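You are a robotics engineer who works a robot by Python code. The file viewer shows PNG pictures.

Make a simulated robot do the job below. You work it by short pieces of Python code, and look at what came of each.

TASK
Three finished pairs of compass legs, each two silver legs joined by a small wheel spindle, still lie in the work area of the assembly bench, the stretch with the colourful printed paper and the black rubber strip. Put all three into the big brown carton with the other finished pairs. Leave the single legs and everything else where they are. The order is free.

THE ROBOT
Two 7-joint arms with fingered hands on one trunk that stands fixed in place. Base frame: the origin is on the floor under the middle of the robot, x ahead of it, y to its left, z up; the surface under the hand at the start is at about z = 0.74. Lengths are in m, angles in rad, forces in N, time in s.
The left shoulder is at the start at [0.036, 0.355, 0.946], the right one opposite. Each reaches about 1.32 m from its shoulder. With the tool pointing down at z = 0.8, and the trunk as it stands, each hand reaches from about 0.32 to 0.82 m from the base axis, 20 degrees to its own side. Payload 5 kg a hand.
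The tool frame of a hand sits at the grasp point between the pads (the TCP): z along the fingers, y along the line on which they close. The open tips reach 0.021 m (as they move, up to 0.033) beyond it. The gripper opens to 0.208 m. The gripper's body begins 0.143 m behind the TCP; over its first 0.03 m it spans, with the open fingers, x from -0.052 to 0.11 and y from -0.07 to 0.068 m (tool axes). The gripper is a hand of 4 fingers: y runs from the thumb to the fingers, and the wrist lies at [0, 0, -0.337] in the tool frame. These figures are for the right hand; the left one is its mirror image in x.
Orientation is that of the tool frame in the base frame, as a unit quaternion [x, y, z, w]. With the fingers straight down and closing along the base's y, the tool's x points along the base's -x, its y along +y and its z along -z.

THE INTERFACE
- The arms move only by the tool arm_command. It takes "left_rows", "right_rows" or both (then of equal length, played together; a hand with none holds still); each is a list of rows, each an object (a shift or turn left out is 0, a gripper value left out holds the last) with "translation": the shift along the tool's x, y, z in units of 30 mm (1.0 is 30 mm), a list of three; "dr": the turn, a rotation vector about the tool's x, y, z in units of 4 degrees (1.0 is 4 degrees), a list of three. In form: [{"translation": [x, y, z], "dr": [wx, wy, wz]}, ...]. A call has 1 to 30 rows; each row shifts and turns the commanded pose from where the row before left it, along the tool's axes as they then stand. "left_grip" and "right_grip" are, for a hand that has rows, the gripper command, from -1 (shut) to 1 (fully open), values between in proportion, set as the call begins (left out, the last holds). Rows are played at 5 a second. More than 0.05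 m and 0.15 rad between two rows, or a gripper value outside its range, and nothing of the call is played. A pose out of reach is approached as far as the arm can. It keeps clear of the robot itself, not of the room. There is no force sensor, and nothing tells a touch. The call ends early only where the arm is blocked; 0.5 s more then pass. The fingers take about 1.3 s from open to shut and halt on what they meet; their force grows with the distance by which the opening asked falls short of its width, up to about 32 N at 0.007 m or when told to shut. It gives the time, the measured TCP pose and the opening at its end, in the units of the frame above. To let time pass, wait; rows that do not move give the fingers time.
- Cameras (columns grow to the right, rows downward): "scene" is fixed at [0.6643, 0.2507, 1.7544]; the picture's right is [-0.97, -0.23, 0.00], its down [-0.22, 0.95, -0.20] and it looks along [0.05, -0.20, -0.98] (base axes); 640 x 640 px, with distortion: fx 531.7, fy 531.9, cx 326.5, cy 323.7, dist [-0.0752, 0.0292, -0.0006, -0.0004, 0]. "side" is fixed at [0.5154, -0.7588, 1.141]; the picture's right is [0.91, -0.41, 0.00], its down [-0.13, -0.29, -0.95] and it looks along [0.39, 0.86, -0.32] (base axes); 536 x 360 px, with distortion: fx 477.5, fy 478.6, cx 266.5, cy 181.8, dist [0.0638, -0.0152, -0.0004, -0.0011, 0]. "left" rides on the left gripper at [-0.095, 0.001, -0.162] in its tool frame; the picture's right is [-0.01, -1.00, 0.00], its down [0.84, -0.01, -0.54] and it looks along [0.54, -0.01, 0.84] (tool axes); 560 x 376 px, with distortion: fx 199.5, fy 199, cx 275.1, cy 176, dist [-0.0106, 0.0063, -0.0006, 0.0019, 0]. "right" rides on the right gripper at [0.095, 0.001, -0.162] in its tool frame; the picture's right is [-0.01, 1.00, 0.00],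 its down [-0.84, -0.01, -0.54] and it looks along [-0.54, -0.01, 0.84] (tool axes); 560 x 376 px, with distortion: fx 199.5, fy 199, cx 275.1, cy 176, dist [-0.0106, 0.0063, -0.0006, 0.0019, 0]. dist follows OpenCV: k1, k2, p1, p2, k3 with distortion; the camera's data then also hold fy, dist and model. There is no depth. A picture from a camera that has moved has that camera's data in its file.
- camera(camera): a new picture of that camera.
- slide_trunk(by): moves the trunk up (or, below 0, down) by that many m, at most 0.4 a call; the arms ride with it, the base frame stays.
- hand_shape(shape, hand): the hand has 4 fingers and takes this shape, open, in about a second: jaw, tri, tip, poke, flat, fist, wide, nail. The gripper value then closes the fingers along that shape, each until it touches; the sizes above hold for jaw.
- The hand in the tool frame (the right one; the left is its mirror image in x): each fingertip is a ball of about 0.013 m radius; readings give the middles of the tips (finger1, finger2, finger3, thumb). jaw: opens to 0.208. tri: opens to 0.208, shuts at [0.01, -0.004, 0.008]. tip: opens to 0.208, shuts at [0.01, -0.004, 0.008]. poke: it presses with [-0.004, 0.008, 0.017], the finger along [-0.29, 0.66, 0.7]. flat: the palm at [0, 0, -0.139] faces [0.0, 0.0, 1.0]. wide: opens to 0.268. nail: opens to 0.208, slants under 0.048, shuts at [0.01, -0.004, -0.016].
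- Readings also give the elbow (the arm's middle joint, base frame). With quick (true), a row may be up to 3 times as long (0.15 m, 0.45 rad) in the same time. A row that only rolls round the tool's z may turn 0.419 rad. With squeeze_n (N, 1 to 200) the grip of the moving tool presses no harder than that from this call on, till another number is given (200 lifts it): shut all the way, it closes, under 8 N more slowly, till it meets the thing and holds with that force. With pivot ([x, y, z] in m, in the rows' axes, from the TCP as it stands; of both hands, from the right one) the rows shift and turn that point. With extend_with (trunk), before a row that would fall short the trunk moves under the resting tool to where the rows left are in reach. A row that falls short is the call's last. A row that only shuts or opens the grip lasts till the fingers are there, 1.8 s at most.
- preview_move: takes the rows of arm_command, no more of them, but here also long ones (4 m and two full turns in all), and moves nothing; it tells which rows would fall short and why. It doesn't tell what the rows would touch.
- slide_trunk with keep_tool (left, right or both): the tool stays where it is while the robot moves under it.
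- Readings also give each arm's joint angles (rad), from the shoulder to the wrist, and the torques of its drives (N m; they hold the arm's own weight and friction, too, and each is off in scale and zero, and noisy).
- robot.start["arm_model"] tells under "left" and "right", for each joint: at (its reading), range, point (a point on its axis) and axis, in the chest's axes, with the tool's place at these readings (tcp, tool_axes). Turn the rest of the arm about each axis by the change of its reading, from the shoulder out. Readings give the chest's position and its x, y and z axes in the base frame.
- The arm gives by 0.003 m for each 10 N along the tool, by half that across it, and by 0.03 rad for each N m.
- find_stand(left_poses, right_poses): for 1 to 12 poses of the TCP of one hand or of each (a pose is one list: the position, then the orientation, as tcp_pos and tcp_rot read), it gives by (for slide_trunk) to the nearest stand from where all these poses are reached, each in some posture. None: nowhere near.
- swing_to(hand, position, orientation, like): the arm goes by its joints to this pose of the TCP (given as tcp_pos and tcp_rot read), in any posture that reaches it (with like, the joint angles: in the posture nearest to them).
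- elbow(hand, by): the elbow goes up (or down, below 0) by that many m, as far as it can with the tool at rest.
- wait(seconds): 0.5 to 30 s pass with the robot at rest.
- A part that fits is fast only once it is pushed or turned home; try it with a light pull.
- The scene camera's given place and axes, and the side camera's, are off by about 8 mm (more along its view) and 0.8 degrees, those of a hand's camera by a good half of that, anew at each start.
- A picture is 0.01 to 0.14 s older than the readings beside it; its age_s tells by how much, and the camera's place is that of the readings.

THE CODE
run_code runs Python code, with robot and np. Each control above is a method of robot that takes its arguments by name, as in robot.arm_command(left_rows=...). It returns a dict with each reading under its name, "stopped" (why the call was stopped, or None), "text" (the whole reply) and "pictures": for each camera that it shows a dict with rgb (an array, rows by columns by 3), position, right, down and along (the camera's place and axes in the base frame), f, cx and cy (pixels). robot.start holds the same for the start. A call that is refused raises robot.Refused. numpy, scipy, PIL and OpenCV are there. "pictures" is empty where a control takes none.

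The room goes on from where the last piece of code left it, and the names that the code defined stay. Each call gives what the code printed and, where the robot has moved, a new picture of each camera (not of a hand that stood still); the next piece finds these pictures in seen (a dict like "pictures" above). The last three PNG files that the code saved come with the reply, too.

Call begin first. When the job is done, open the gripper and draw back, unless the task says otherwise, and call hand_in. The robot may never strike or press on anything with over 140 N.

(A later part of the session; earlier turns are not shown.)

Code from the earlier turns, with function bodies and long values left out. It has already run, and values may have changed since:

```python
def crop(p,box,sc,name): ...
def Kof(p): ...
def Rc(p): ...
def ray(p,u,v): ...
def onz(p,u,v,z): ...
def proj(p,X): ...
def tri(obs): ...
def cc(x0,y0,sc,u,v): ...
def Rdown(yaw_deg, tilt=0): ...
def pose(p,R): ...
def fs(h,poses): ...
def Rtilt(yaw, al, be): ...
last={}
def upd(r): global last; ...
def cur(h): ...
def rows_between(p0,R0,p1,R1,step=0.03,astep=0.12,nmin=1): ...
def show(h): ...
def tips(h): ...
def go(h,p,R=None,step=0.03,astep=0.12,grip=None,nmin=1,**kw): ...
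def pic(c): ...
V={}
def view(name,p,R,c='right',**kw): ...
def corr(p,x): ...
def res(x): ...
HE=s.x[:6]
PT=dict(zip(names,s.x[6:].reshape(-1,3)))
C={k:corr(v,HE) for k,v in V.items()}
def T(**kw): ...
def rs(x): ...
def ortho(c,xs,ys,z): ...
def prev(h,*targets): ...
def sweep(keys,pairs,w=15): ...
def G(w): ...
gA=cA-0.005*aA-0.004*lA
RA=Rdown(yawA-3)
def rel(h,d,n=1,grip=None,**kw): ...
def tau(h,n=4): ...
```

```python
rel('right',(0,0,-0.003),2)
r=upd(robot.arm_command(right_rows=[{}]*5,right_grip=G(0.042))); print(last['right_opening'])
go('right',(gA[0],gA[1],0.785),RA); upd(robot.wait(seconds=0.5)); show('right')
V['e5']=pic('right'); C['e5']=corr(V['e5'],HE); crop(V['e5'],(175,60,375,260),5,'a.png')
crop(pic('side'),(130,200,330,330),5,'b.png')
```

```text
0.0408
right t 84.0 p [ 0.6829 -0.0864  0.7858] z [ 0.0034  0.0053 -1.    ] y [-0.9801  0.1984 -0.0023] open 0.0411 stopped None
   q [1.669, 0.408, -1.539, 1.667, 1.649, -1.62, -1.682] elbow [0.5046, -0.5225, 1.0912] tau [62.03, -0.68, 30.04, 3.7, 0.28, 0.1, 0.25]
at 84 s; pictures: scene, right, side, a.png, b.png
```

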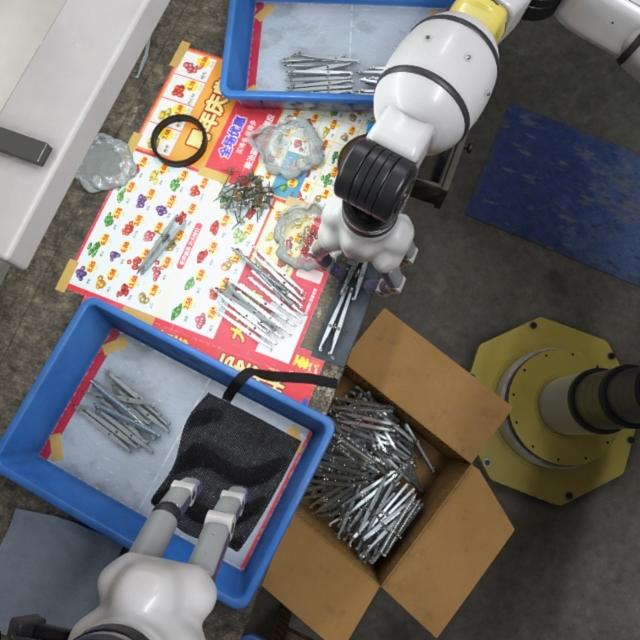

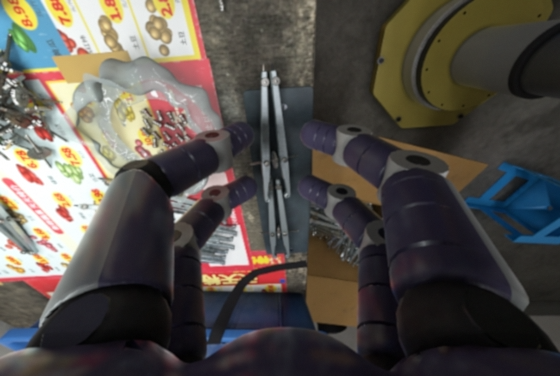

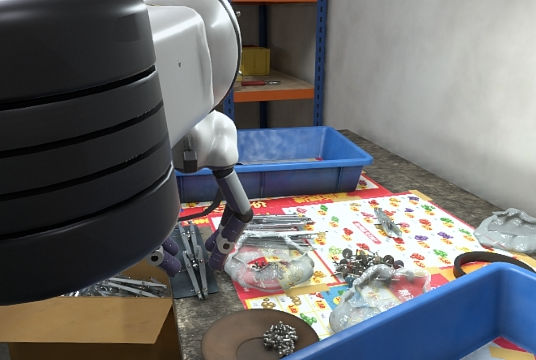

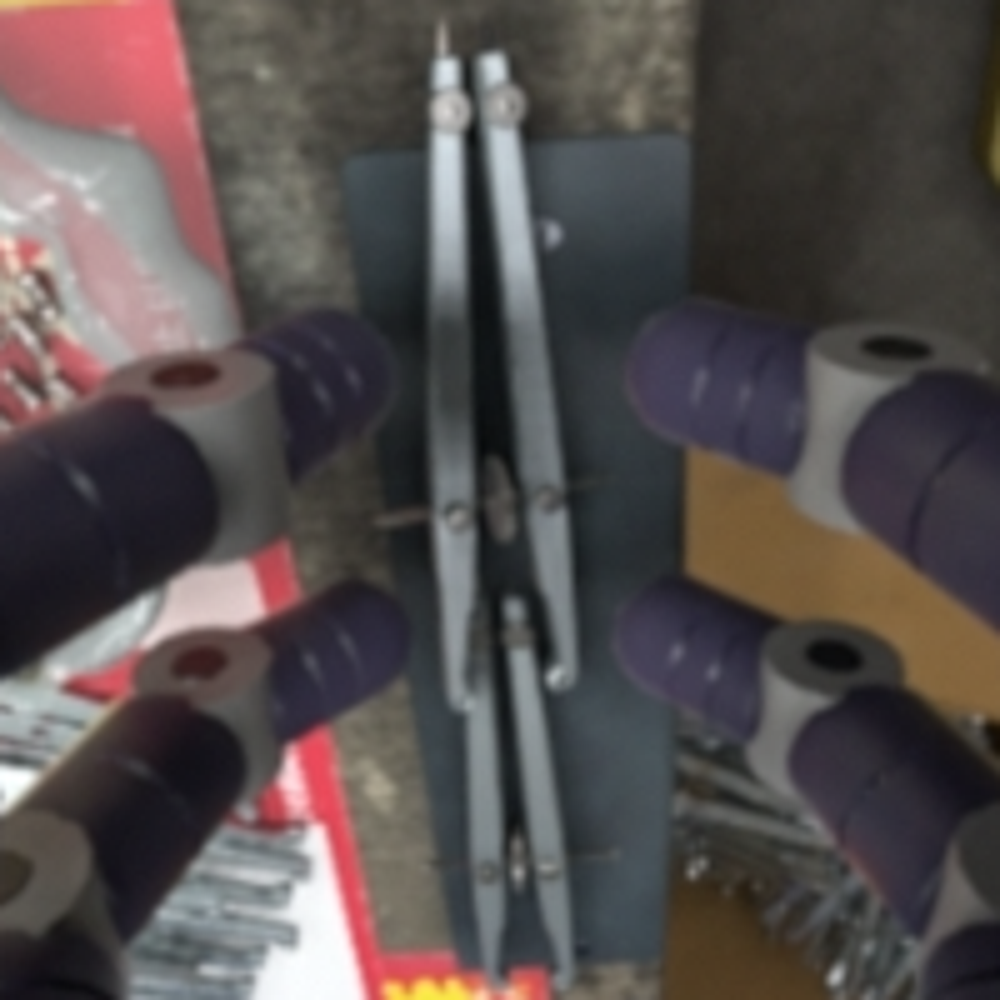

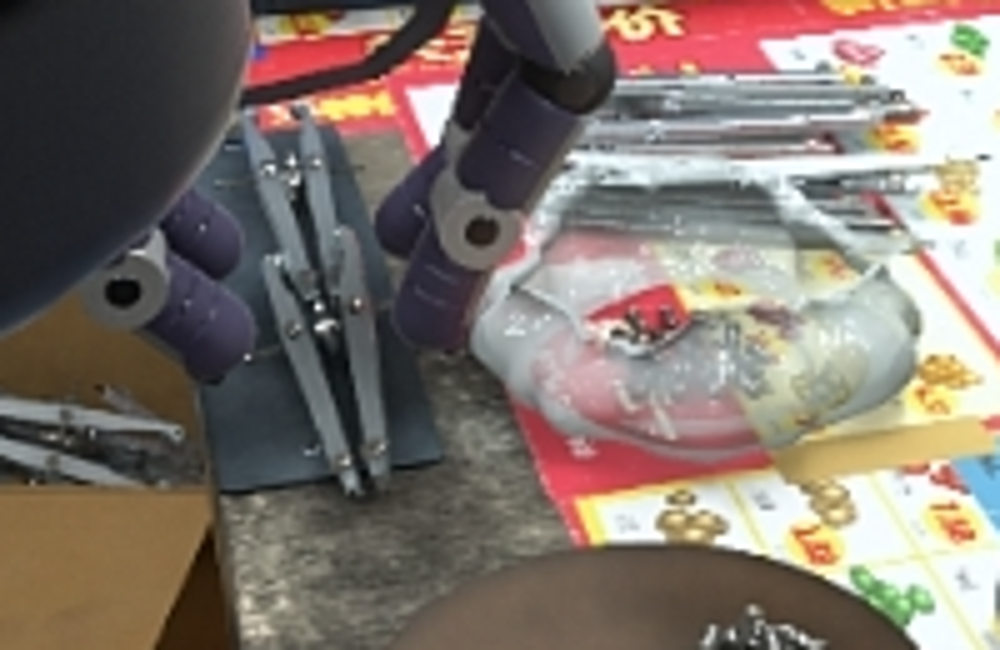

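```python
cB=(PT['B_riv_f']+PT['B_riv_n'])/2
aB=(PT['B_head_f']+PT['B_head_n']-PT['B_tip_f']-PT['B_tip_n']);aB[2]=0;aB/=np.linalg.norm(aB); lB=np.array([aB[1],-aB[0],0])
yawB=np.degrees(np.arctan2(-lB[1],-lB[0])); RB=Rdown(yawB); gB=cB-0.006*aB-0.001*lB; print(cB,aB,yawB,gB)
go('right',(gA[0],gA[1],0.84),RA)
go('right',(gB[0],gB[1],0.84),RB)
r=upd(robot.hand_shape(shape='nail',hand='right'))
r=upd(robot.arm_command(right_rows=[{}]*6,right_grip=G(0.041),squeeze_n=200)); print(last['right_opening'],last['right_fingertips'])
go('right',(gB[0],gB[1],0.78),RB,step=0.015)
upd(robot.wait(seconds=0.5))
go('right',(gB[0],gB[1],0.772),RB); upd(robot.wait(seconds=0.5)); show('right')
t=tips('right'); print(t); print('axial,lateral',np.c_[(t-cB)@aB,(t-cB)@lB])
V['f1']=pic('right'); C['f1']=corr(V['f1'],HE); crop(V['f1'],(150,40,400,260),4,'a.png')
crop(pic('side'),(100,170,300,310),5,'b.png')
```

```text
[0.7068 0.0386 0.7546] [0.1423 0.9898 0.    ] 171.81950139058625 [0.705  0.0328 0.7546]
0.0399 [[0.0291, 0.0341, -0.0165], [-0.0285, 0.0325, -0.0166], [-0.0296, -0.0332, -0.0158], [0.0296, -0.0344, -0.0154]]
right t 94.3 p [0.7054 0.0339 0.7725] z [ 0.  0. -1.] y [-0.9892  0.1467  0.    ] open 0.0399 stopped None
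   q [1.642, 0.171, -1.522, 1.44, 1.616, -1.634, -1.726] elbow [0.5324, -0.4031, 1.0778] tau [65.72, -1.34, 29.34, 4.54, 0.36, 0.07, 0.33]
[[ 0.6674  0.0101  0.789 ]
 [ 0.6774  0.0669  0.7891]
 [ 0.7426  0.0583  0.7883]
 [ 0.7351 -0.0004  0.7879]]
axial,lateral [[-0.0338 -0.035 ]
 [ 0.0238 -0.0331]
 [ 0.0246  0.0326]
 [-0.0346  0.0335]]
at 94 s; pictures: scene, right, side, a.png, b.png
```

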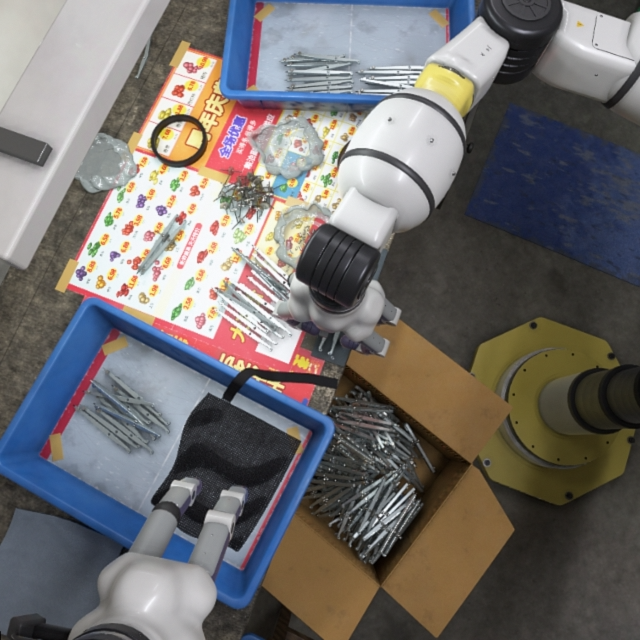

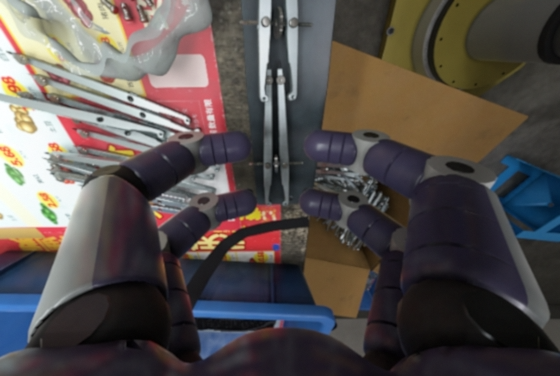

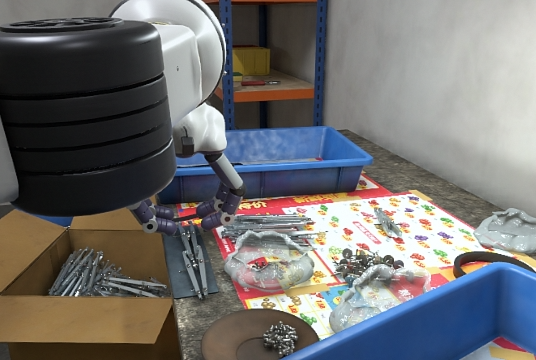

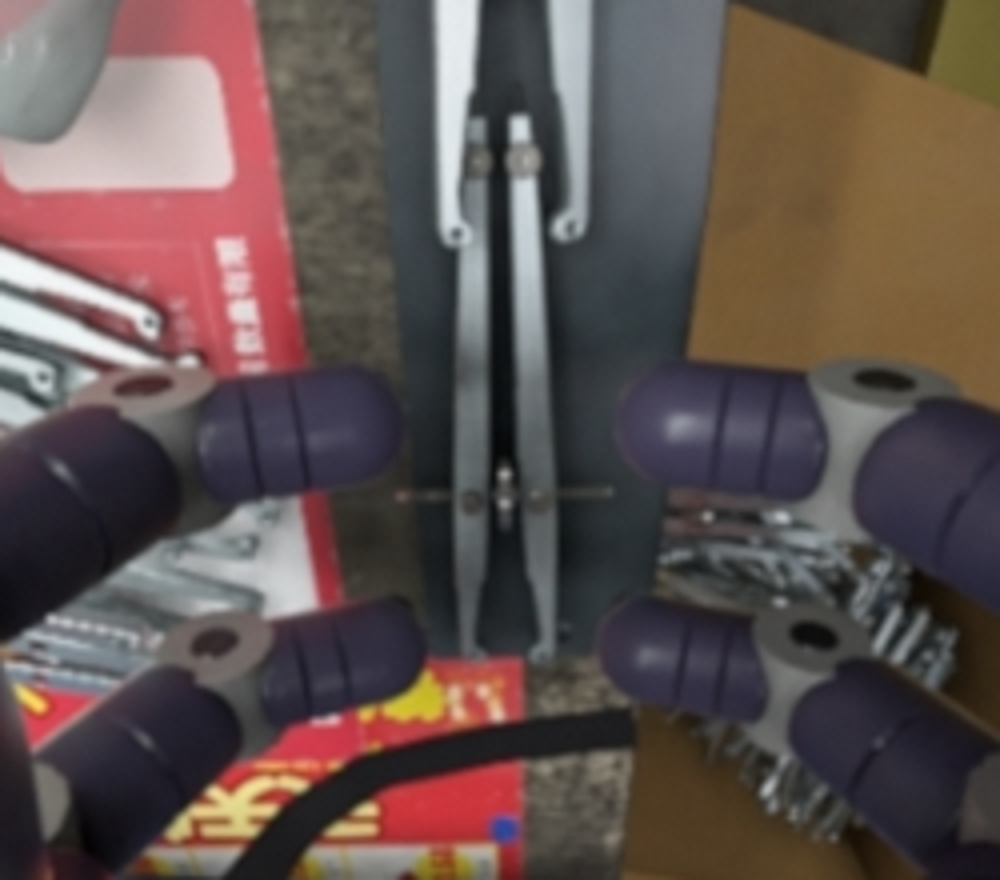

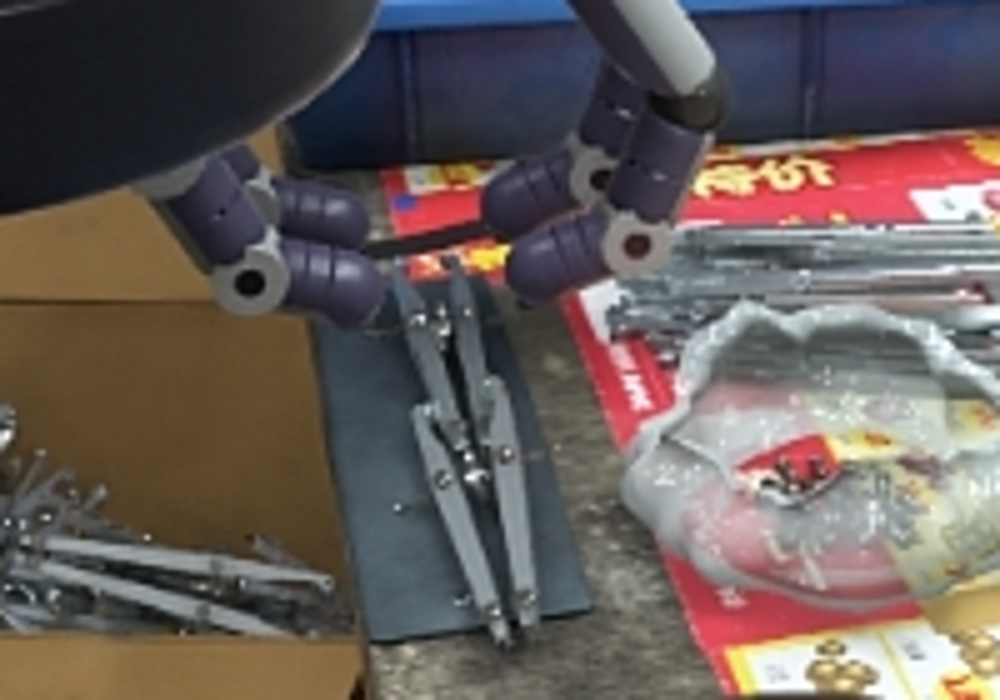

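```python
def touchdown(h,steps,thr=2.0):
    base=None
    for dz in steps:
        f0=np.array(last[h+'_fingertips']); z0=cur(h)[0][2]
        rel(h,(0,0,-dz),2); tq=tau(h,4); f1=np.array(last[h+'_fingertips'])
        s=tq[0]+tq[2]
        print(cur(h)[0],tq[:4],round(s,1),'dtips',np.abs(f1-f0).max(1))
        if base is None: base=[s]
        elif s<np.mean(base)-thr or np.abs(f1-f0).max()>0.0001: print('touch?'); return True
        else: base.append(s)
    return False
touchdown('right',(0.01,0.008,0.004,0.002,0.002,0.0015,0.0015,0.0015))
print(last['right_fingertips'])
V['f2']=pic('right'); crop(V['f2'],(150,40,400,260),4,'a.png')
crop(pic('side'),(130,190,290,310),6,'b.png')
```

```text
[0.7064 0.033  0.7642] [65.8175 -0.145  29.86    4.29  ] 95.7 dtips [0. 0. 0. 0.]
[0.7065 0.033  0.7546] [65.8725 -0.17   29.6325  4.19  ] 95.5 dtips [0. 0. 0. 0.]
[0.7069 0.0324 0.7502] [66.0875 -0.45   28.99    5.3575] 95.1 dtips [0. 0. 0. 0.]
[0.7054 0.0325 0.7483] [66.325  -0.42   30.1775  5.415 ] 96.5 dtips [0. 0. 0. 0.]
[0.7067 0.0326 0.7476] [66.435  -0.4425 30.7875  4.9675] 97.2 dtips [0. 0. 0. 0.]
[0.7056 0.0324 0.7446] [66.07  -1.47  29.105  4.965] 95.2 dtips [0. 0. 0. 0.]
[0.7054 0.0323 0.7436] [66.005  -0.43   29.775   5.1575] 95.8 dtips [0. 0. 0. 0.]
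[0.7046 0.0334 0.7421] [65.97   -0.6875 29.6675  5.4925] 95.6 dtips [0. 0. 0. 0.]
[[0.0291, 0.0341, -0.0165], [-0.0285, 0.0325, -0.0166], [-0.0296, -0.0332, -0.0158], [0.0296, -0.0344, -0.0154]]
at 116 s; pictures: scene, right, side, a.png, b.png
```

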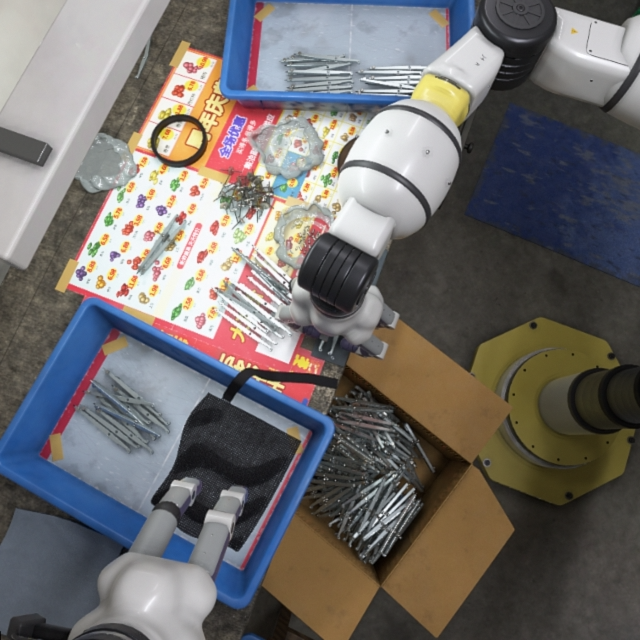

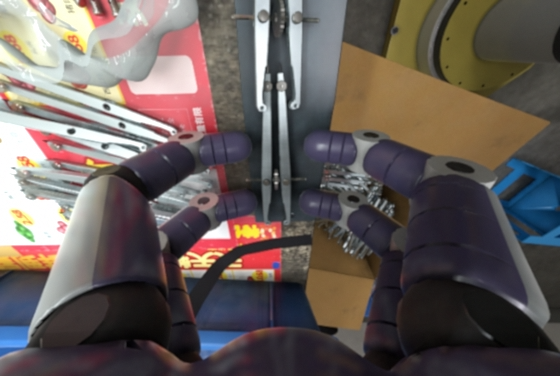

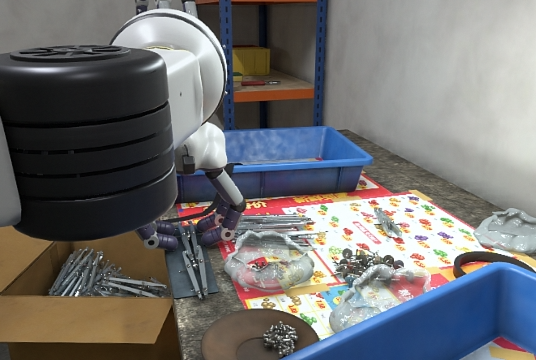

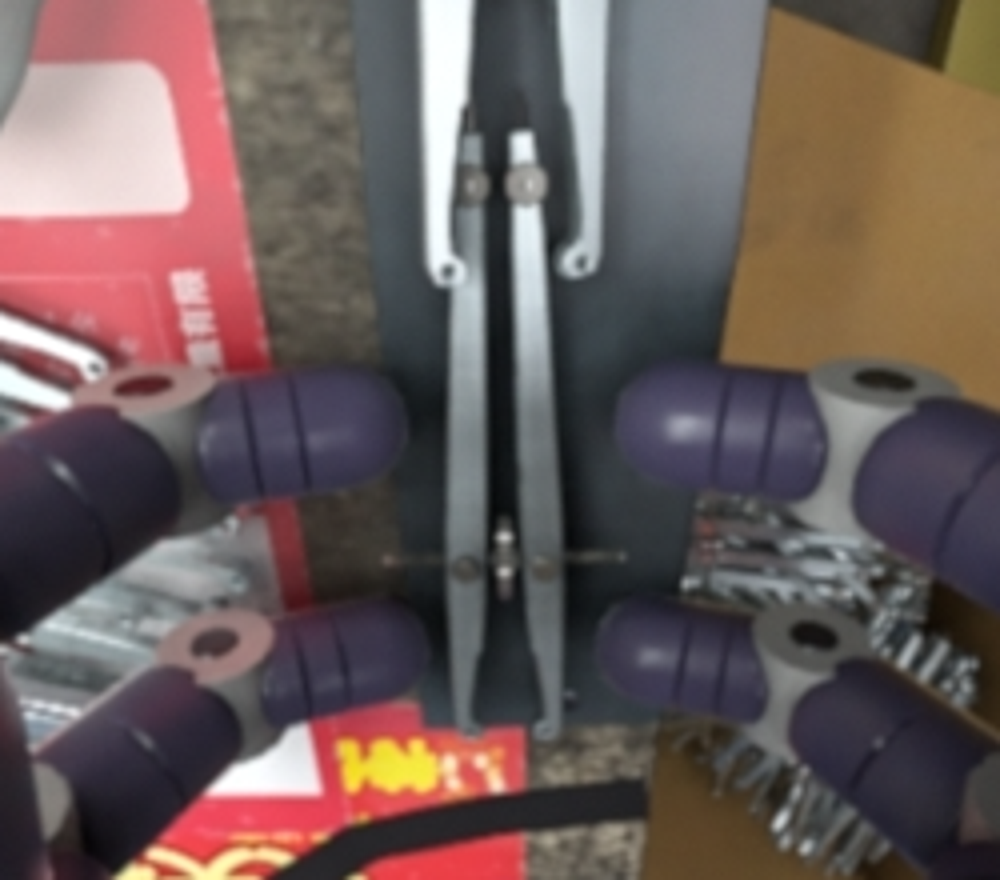

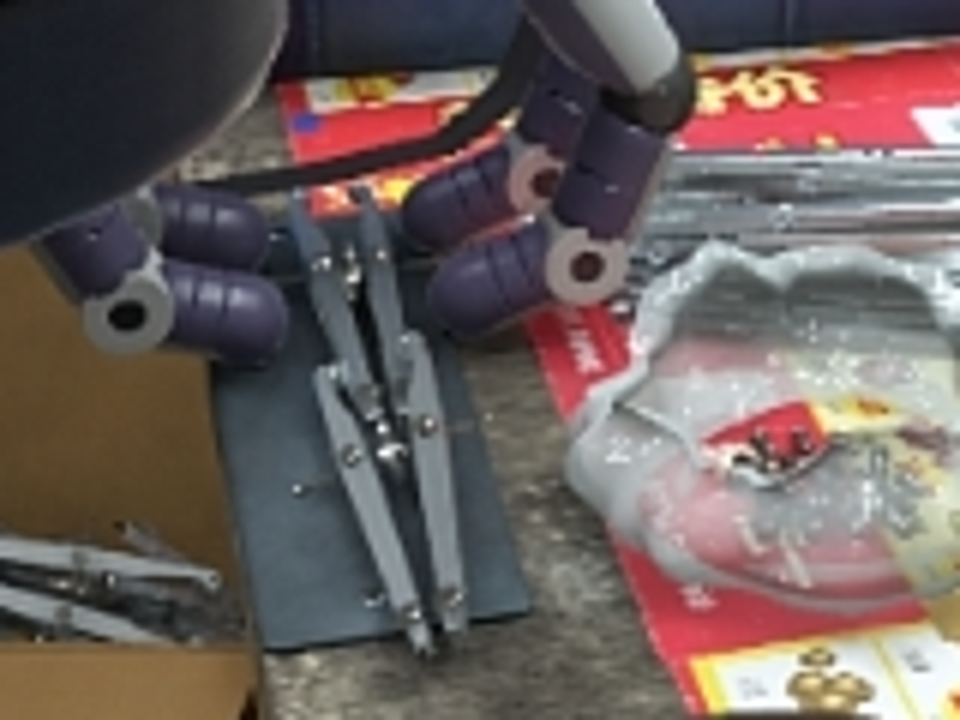

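```python
touchdown('right',(0.001,0.001,0.001,0.001),thr=1.5)
print(last['right_fingertips'])
crop(pic('side'),(130,190,290,310),6,'b.png')
```

```text
[0.7051 0.0322 0.7413] [65.705   0.15   30.0225  5.36  ] 95.7 dtips [0. 0. 0. 0.]
[0.704  0.031  0.7412] [65.76   -1.3925 29.225   3.535 ] 95.0 dtips [0. 0. 0. 0.]
[0.7042 0.0312 0.7409] [64.4025 -0.66   28.715   4.4025] 93.1 dtips [0.001  0.     0.0014 0.0011]
touch?
[[0.029, 0.0331, -0.016], [-0.0285, 0.0325, -0.0166], [-0.0282, -0.0335, -0.0166], [0.0288, -0.0333, -0.0146]]
at 124 s; pictures: scene, side, b.png
```

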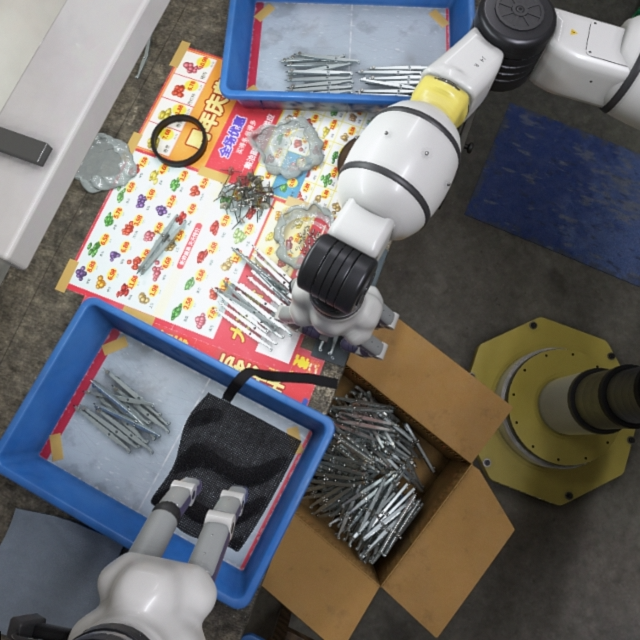

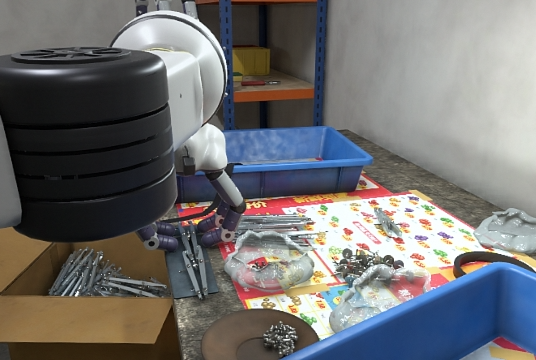

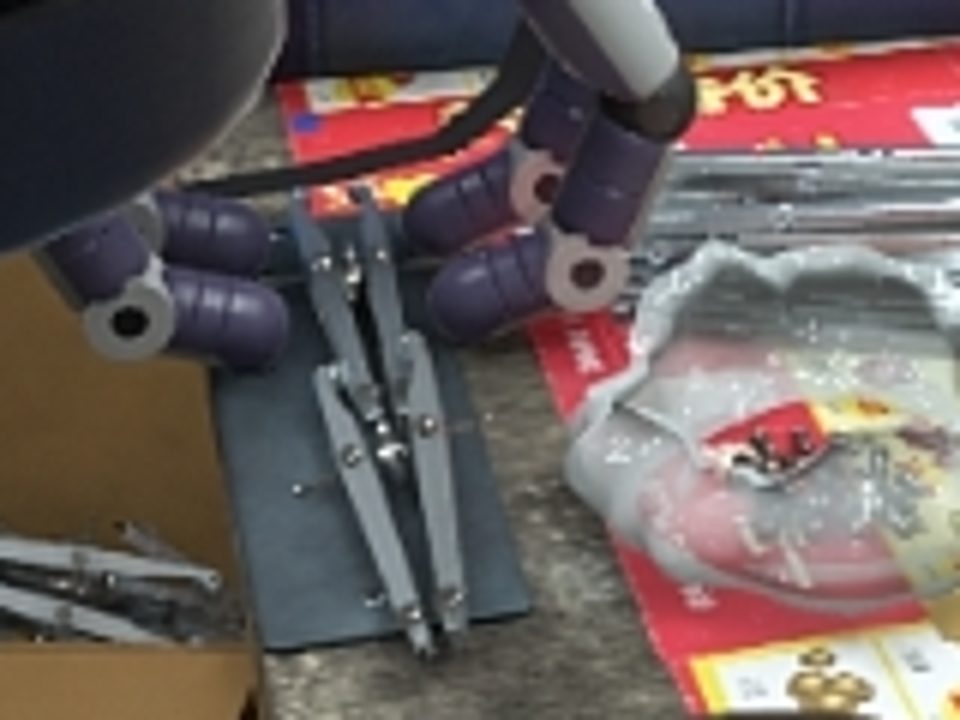

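```python
rel('right',(0,0,0.0012),1); print(cur('right')[0],tau('right',2))
r=upd(robot.arm_command(right_rows=[{}]*6,right_grip=-1,squeeze_n=5)); 
print(tau('right',2)); show('right'); print(last['right_fingertips'])
V['f3']=pic('right'); crop(V['f3'],(175,60,375,240),5,'a.png')
crop(pic('side'),(130,190,290,310),6,'b.png')
```

```text
[0.7041 0.0312 0.741 ] [64.655 -0.36  30.105  4.695  0.435  0.185  0.285]
[65.64  -0.805 29.955  4.125  0.29   0.21   0.285]
right t 128.0 p [0.7041 0.0312 0.7412] z [ 0.0013 -0.0015 -1.    ] y [-0.9892  0.1467 -0.0015] open 0.0215 stopped None
   q [1.606, 0.173, -1.538, 1.445, 1.585, -1.609, -1.724] elbow [0.5327, -0.4051, 1.0618] tau [65.09, -1.25, 30.09, 3.64, 0.34, 0.34, 0.26]
[[0.0286, 0.0196, -0.0164], [-0.0288, 0.0243, -0.0164], [-0.0294, -0.0245, -0.0155], [0.0286, -0.0239, -0.0161]]
at 128 s; pictures: scene, right, side, a.png, b.png
```

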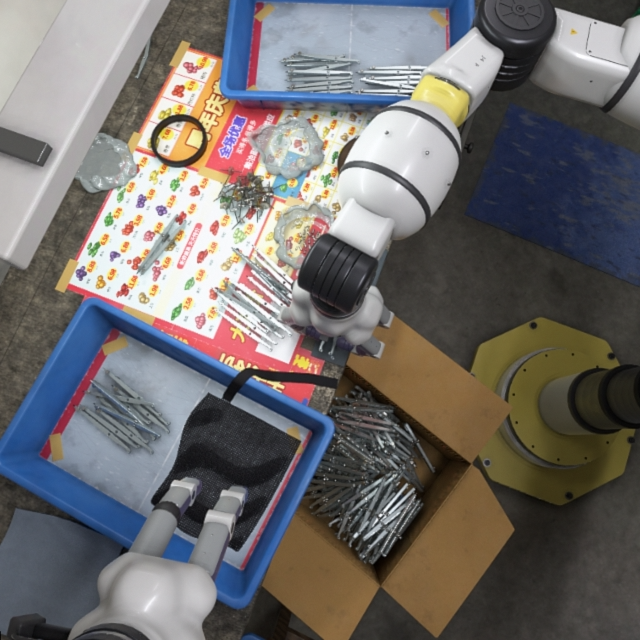

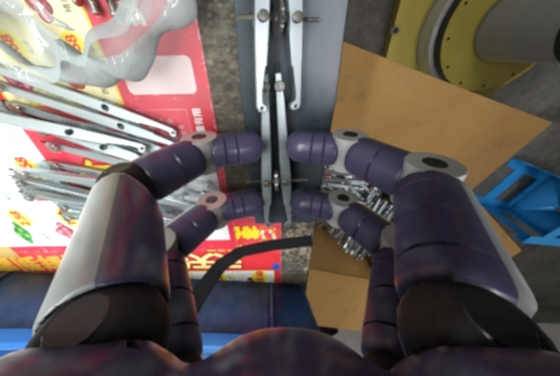

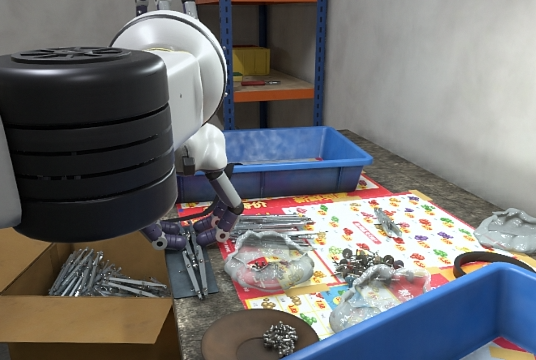

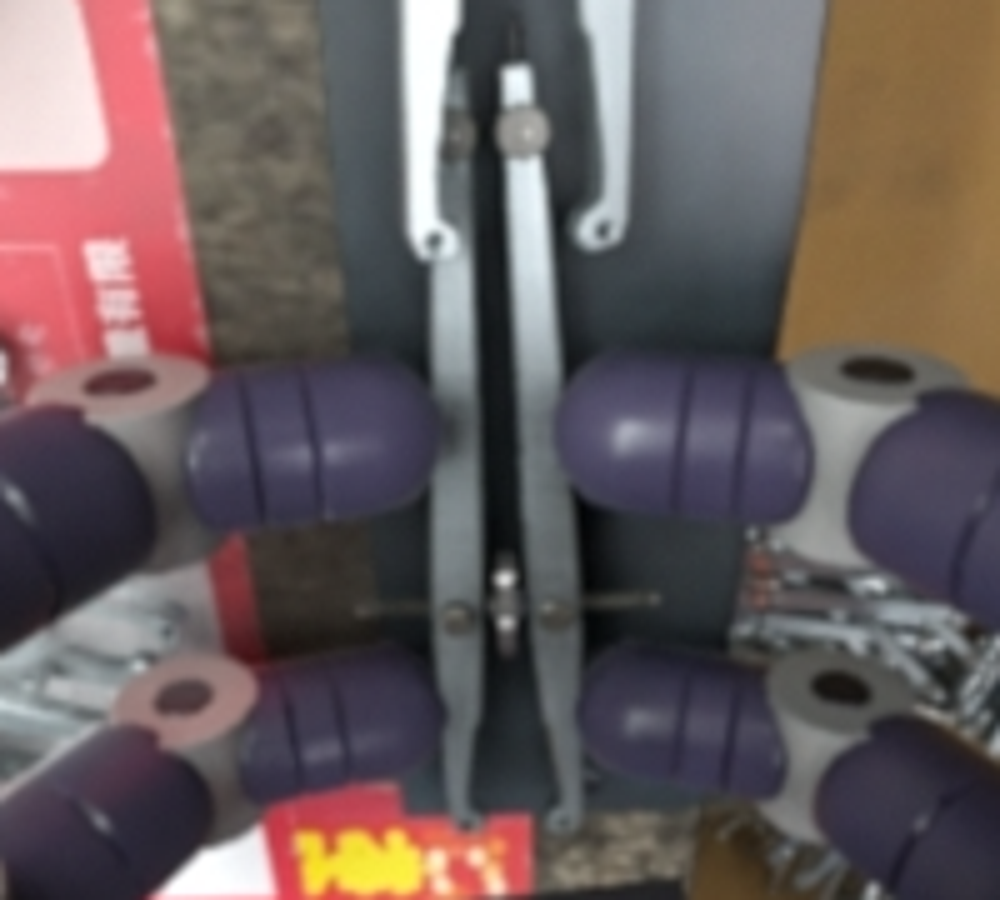

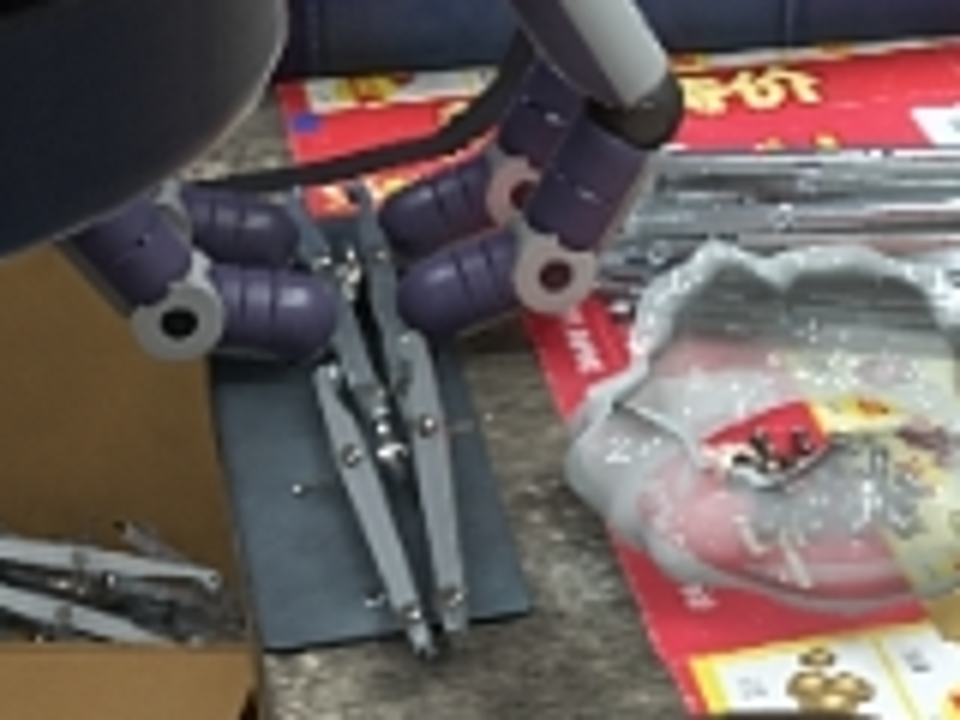

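```python
rel('right',np.array([0,0,0.002])-0.002*lB,2)
rel('right',0.026*aB+np.array([0,0,0.0005]),6)
print(last['right_fingertips'])
rel('right',(0,0,0.016),3); upd(robot.wait(seconds=1)); show('right'); print(last['right_fingertips'])
V['f4']=pic('right'); crop(V['f4'],(175,30,375,240),5,'a.png')
crop(pic('side'),(130,190,290,310),6,'b.png')
```

```text
[[0.029, 0.0179, -0.0162], [-0.0288, 0.0243, -0.0164], [-0.0294, -0.0245, -0.0155], [0.0286, -0.0239, -0.0161]]
right t 132.2 p [0.7077 0.0582 0.758 ] z [ 0.  0. -1.] y [-0.9892  0.1467  0.    ] open 0.0203 stopped None
   q [1.623, 0.12, -1.529, 1.393, 1.599, -1.621, -1.724] elbow [0.535, -0.3794, 1.0714] tau [64.89, -1.95, 28.79, 4.83, 0.2, 0.09, 0.29]
[[0.0284, 0.0172, -0.0166], [-0.0288, 0.0243, -0.0164], [-0.0294, -0.0245, -0.0155], [0.0295, -0.023, -0.0168]]
at 132 s; pictures: scene, right, side, a.png, b.png
```

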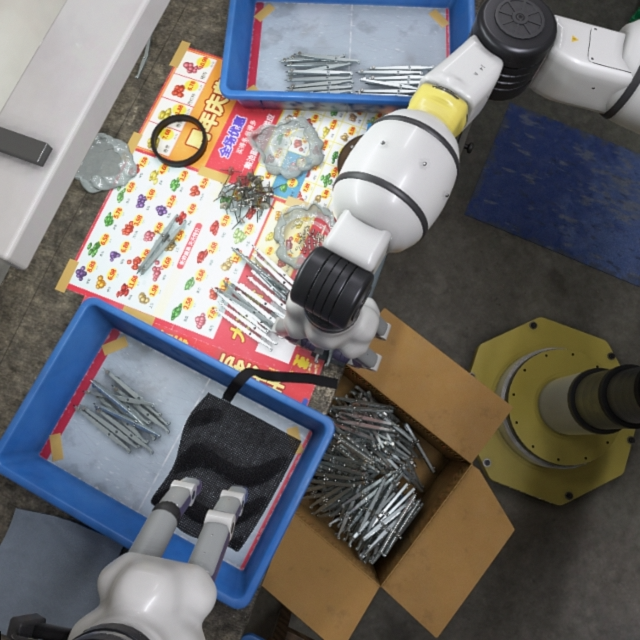

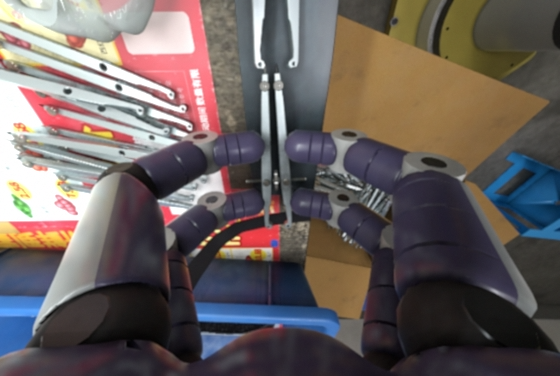

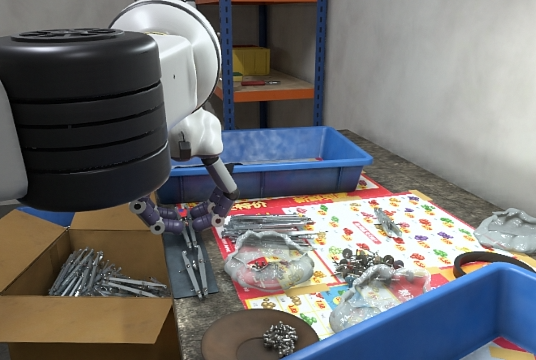

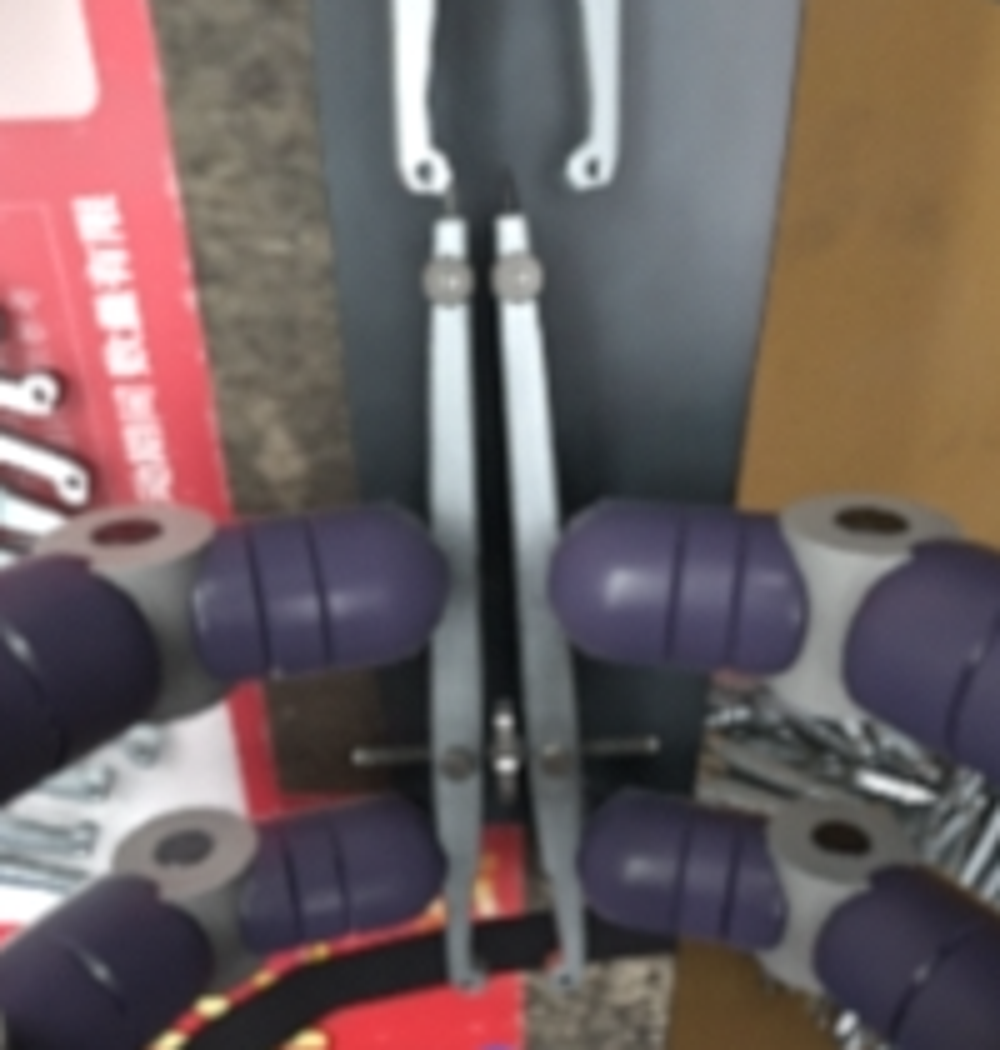

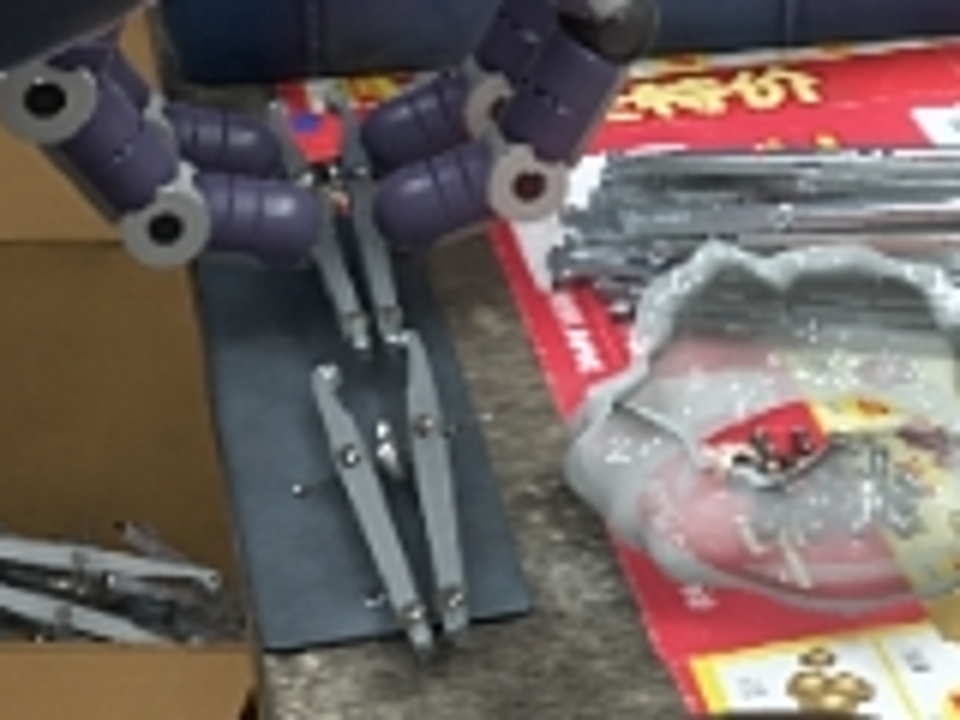

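```python
upd(robot.wait(seconds=3)); print(last['right_fingertips'],last['right_opening'])
rel('right',(0,0,0.035),4); print(last['right_fingertips'],last['right_opening'])
prev('right',((0.60,0.12,0.80),Rdown(165)),((0.55,0.20,0.79),Rdown(158)),((0.545,0.275,0.74),Rdown(154)),((0.545,0.275,0.56),Rdown(154)))
```

```text
[[0.0288, 0.0168, -0.016], [-0.0288, 0.0243, -0.0164], [-0.0294, -0.0245, -0.0155], [0.0287, -0.0234, -0.0159]] 0.02
[[0.0288, 0.0168, -0.016], [-0.0288, 0.0243, -0.0164], [-0.0294, -0.0245, -0.0155], [0.0287, -0.0234, -0.0159]] 0.02
6 every row is in reach
right fingertips at the last pose, as now bent (base frame): [[0.515, 0.255, 0.577], [0.533, 0.31, 0.577], [0.578, 0.289, 0.577], [0.551, 0.238, 0.577]]
at 136 s; pictures: scene, right, side
```

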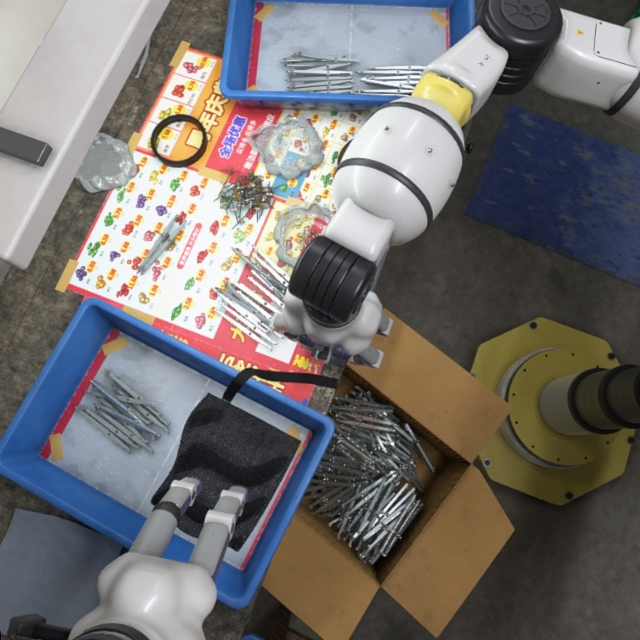

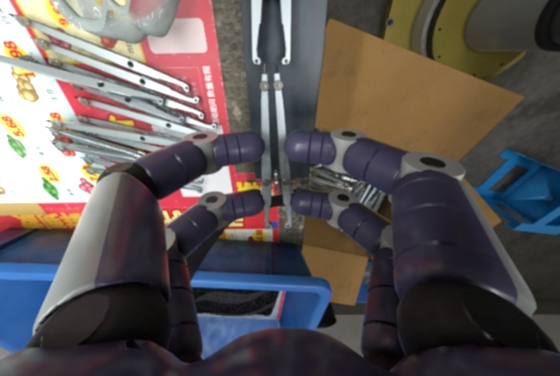

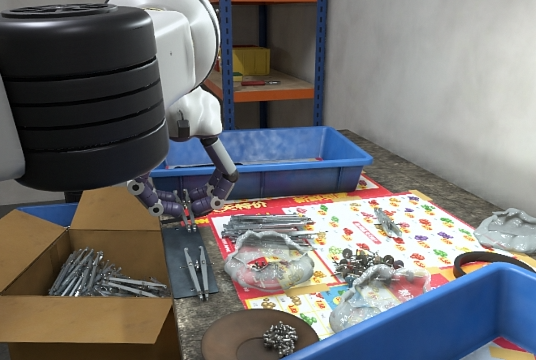

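```python
def path(h,targets,step=0.015,astep=0.06,**kw):
    p,R=cur(h); rows=[]
    for p1,R1 in targets:
        p1=np.array(p1,float); rows+=rows_between(p,R,p1,R1,step,astep); p,R=p1,R1
    for i in range(0,len(rows),30):
        r=upd(robot.arm_command(**{h+'_rows':rows[i:i+30]},**kw))
        if r['stopped'] or 'short' in r['text']: print('STOPPED',r['stopped'],[l for l in r['text'].split('\n') if 'short' in l]);break
    e=np.linalg.norm(cur(h)[0]-p)
    if e>0.004: print('off by',e)
    return r
path('right',[((0.62,0.12,0.82),Rdown(165)),((0.53,0.19,0.82),Rdown(158)),((0.535,0.272,0.79),Rdown(154))])
print(last['right_fingertips'],last['right_opening'])
path('right',[((0.535,0.272,0.66),Rdown(154)),((0.54,0.274,0.61),Rdown(154))])
upd(robot.wait(seconds=0.5)); show('right'); print(last['right_fingertips'])
V['g1']=pic('right'); C['g1']=corr(V['g1'],HE); crop(V['g1'],(130,20,430,280),3.5,'a.png')
crop(pic('side'),(0,170,220,360),4.5,'b.png')
```

```text
[[0.0288, 0.0168, -0.016], [-0.0288, 0.0243, -0.0164], [-0.0294, -0.0245, -0.0155], [0.0287, -0.0234, -0.0159]] 0.02
right t 144.9 p [0.5401 0.2738 0.6108] z [ 0.0034  0.0021 -1.    ] y [-0.9001  0.4357 -0.0021] open 0.0202 stopped None
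   q [1.501, -0.25, -1.688, 1.323, 1.51, -1.456, -1.108] elbow [0.5068, -0.1962, 1.0058] tau [56.62, -3.46, 26.71, 5.49, 0.49, 0.09, -0.01]
[[0.0288, 0.018, -0.0169], [-0.0288, 0.0243, -0.0164], [-0.0294, -0.0245, -0.0155], [0.0287, -0.0234, -0.0159]]
at 145 s; pictures: scene, right, side, a.png, b.png
```

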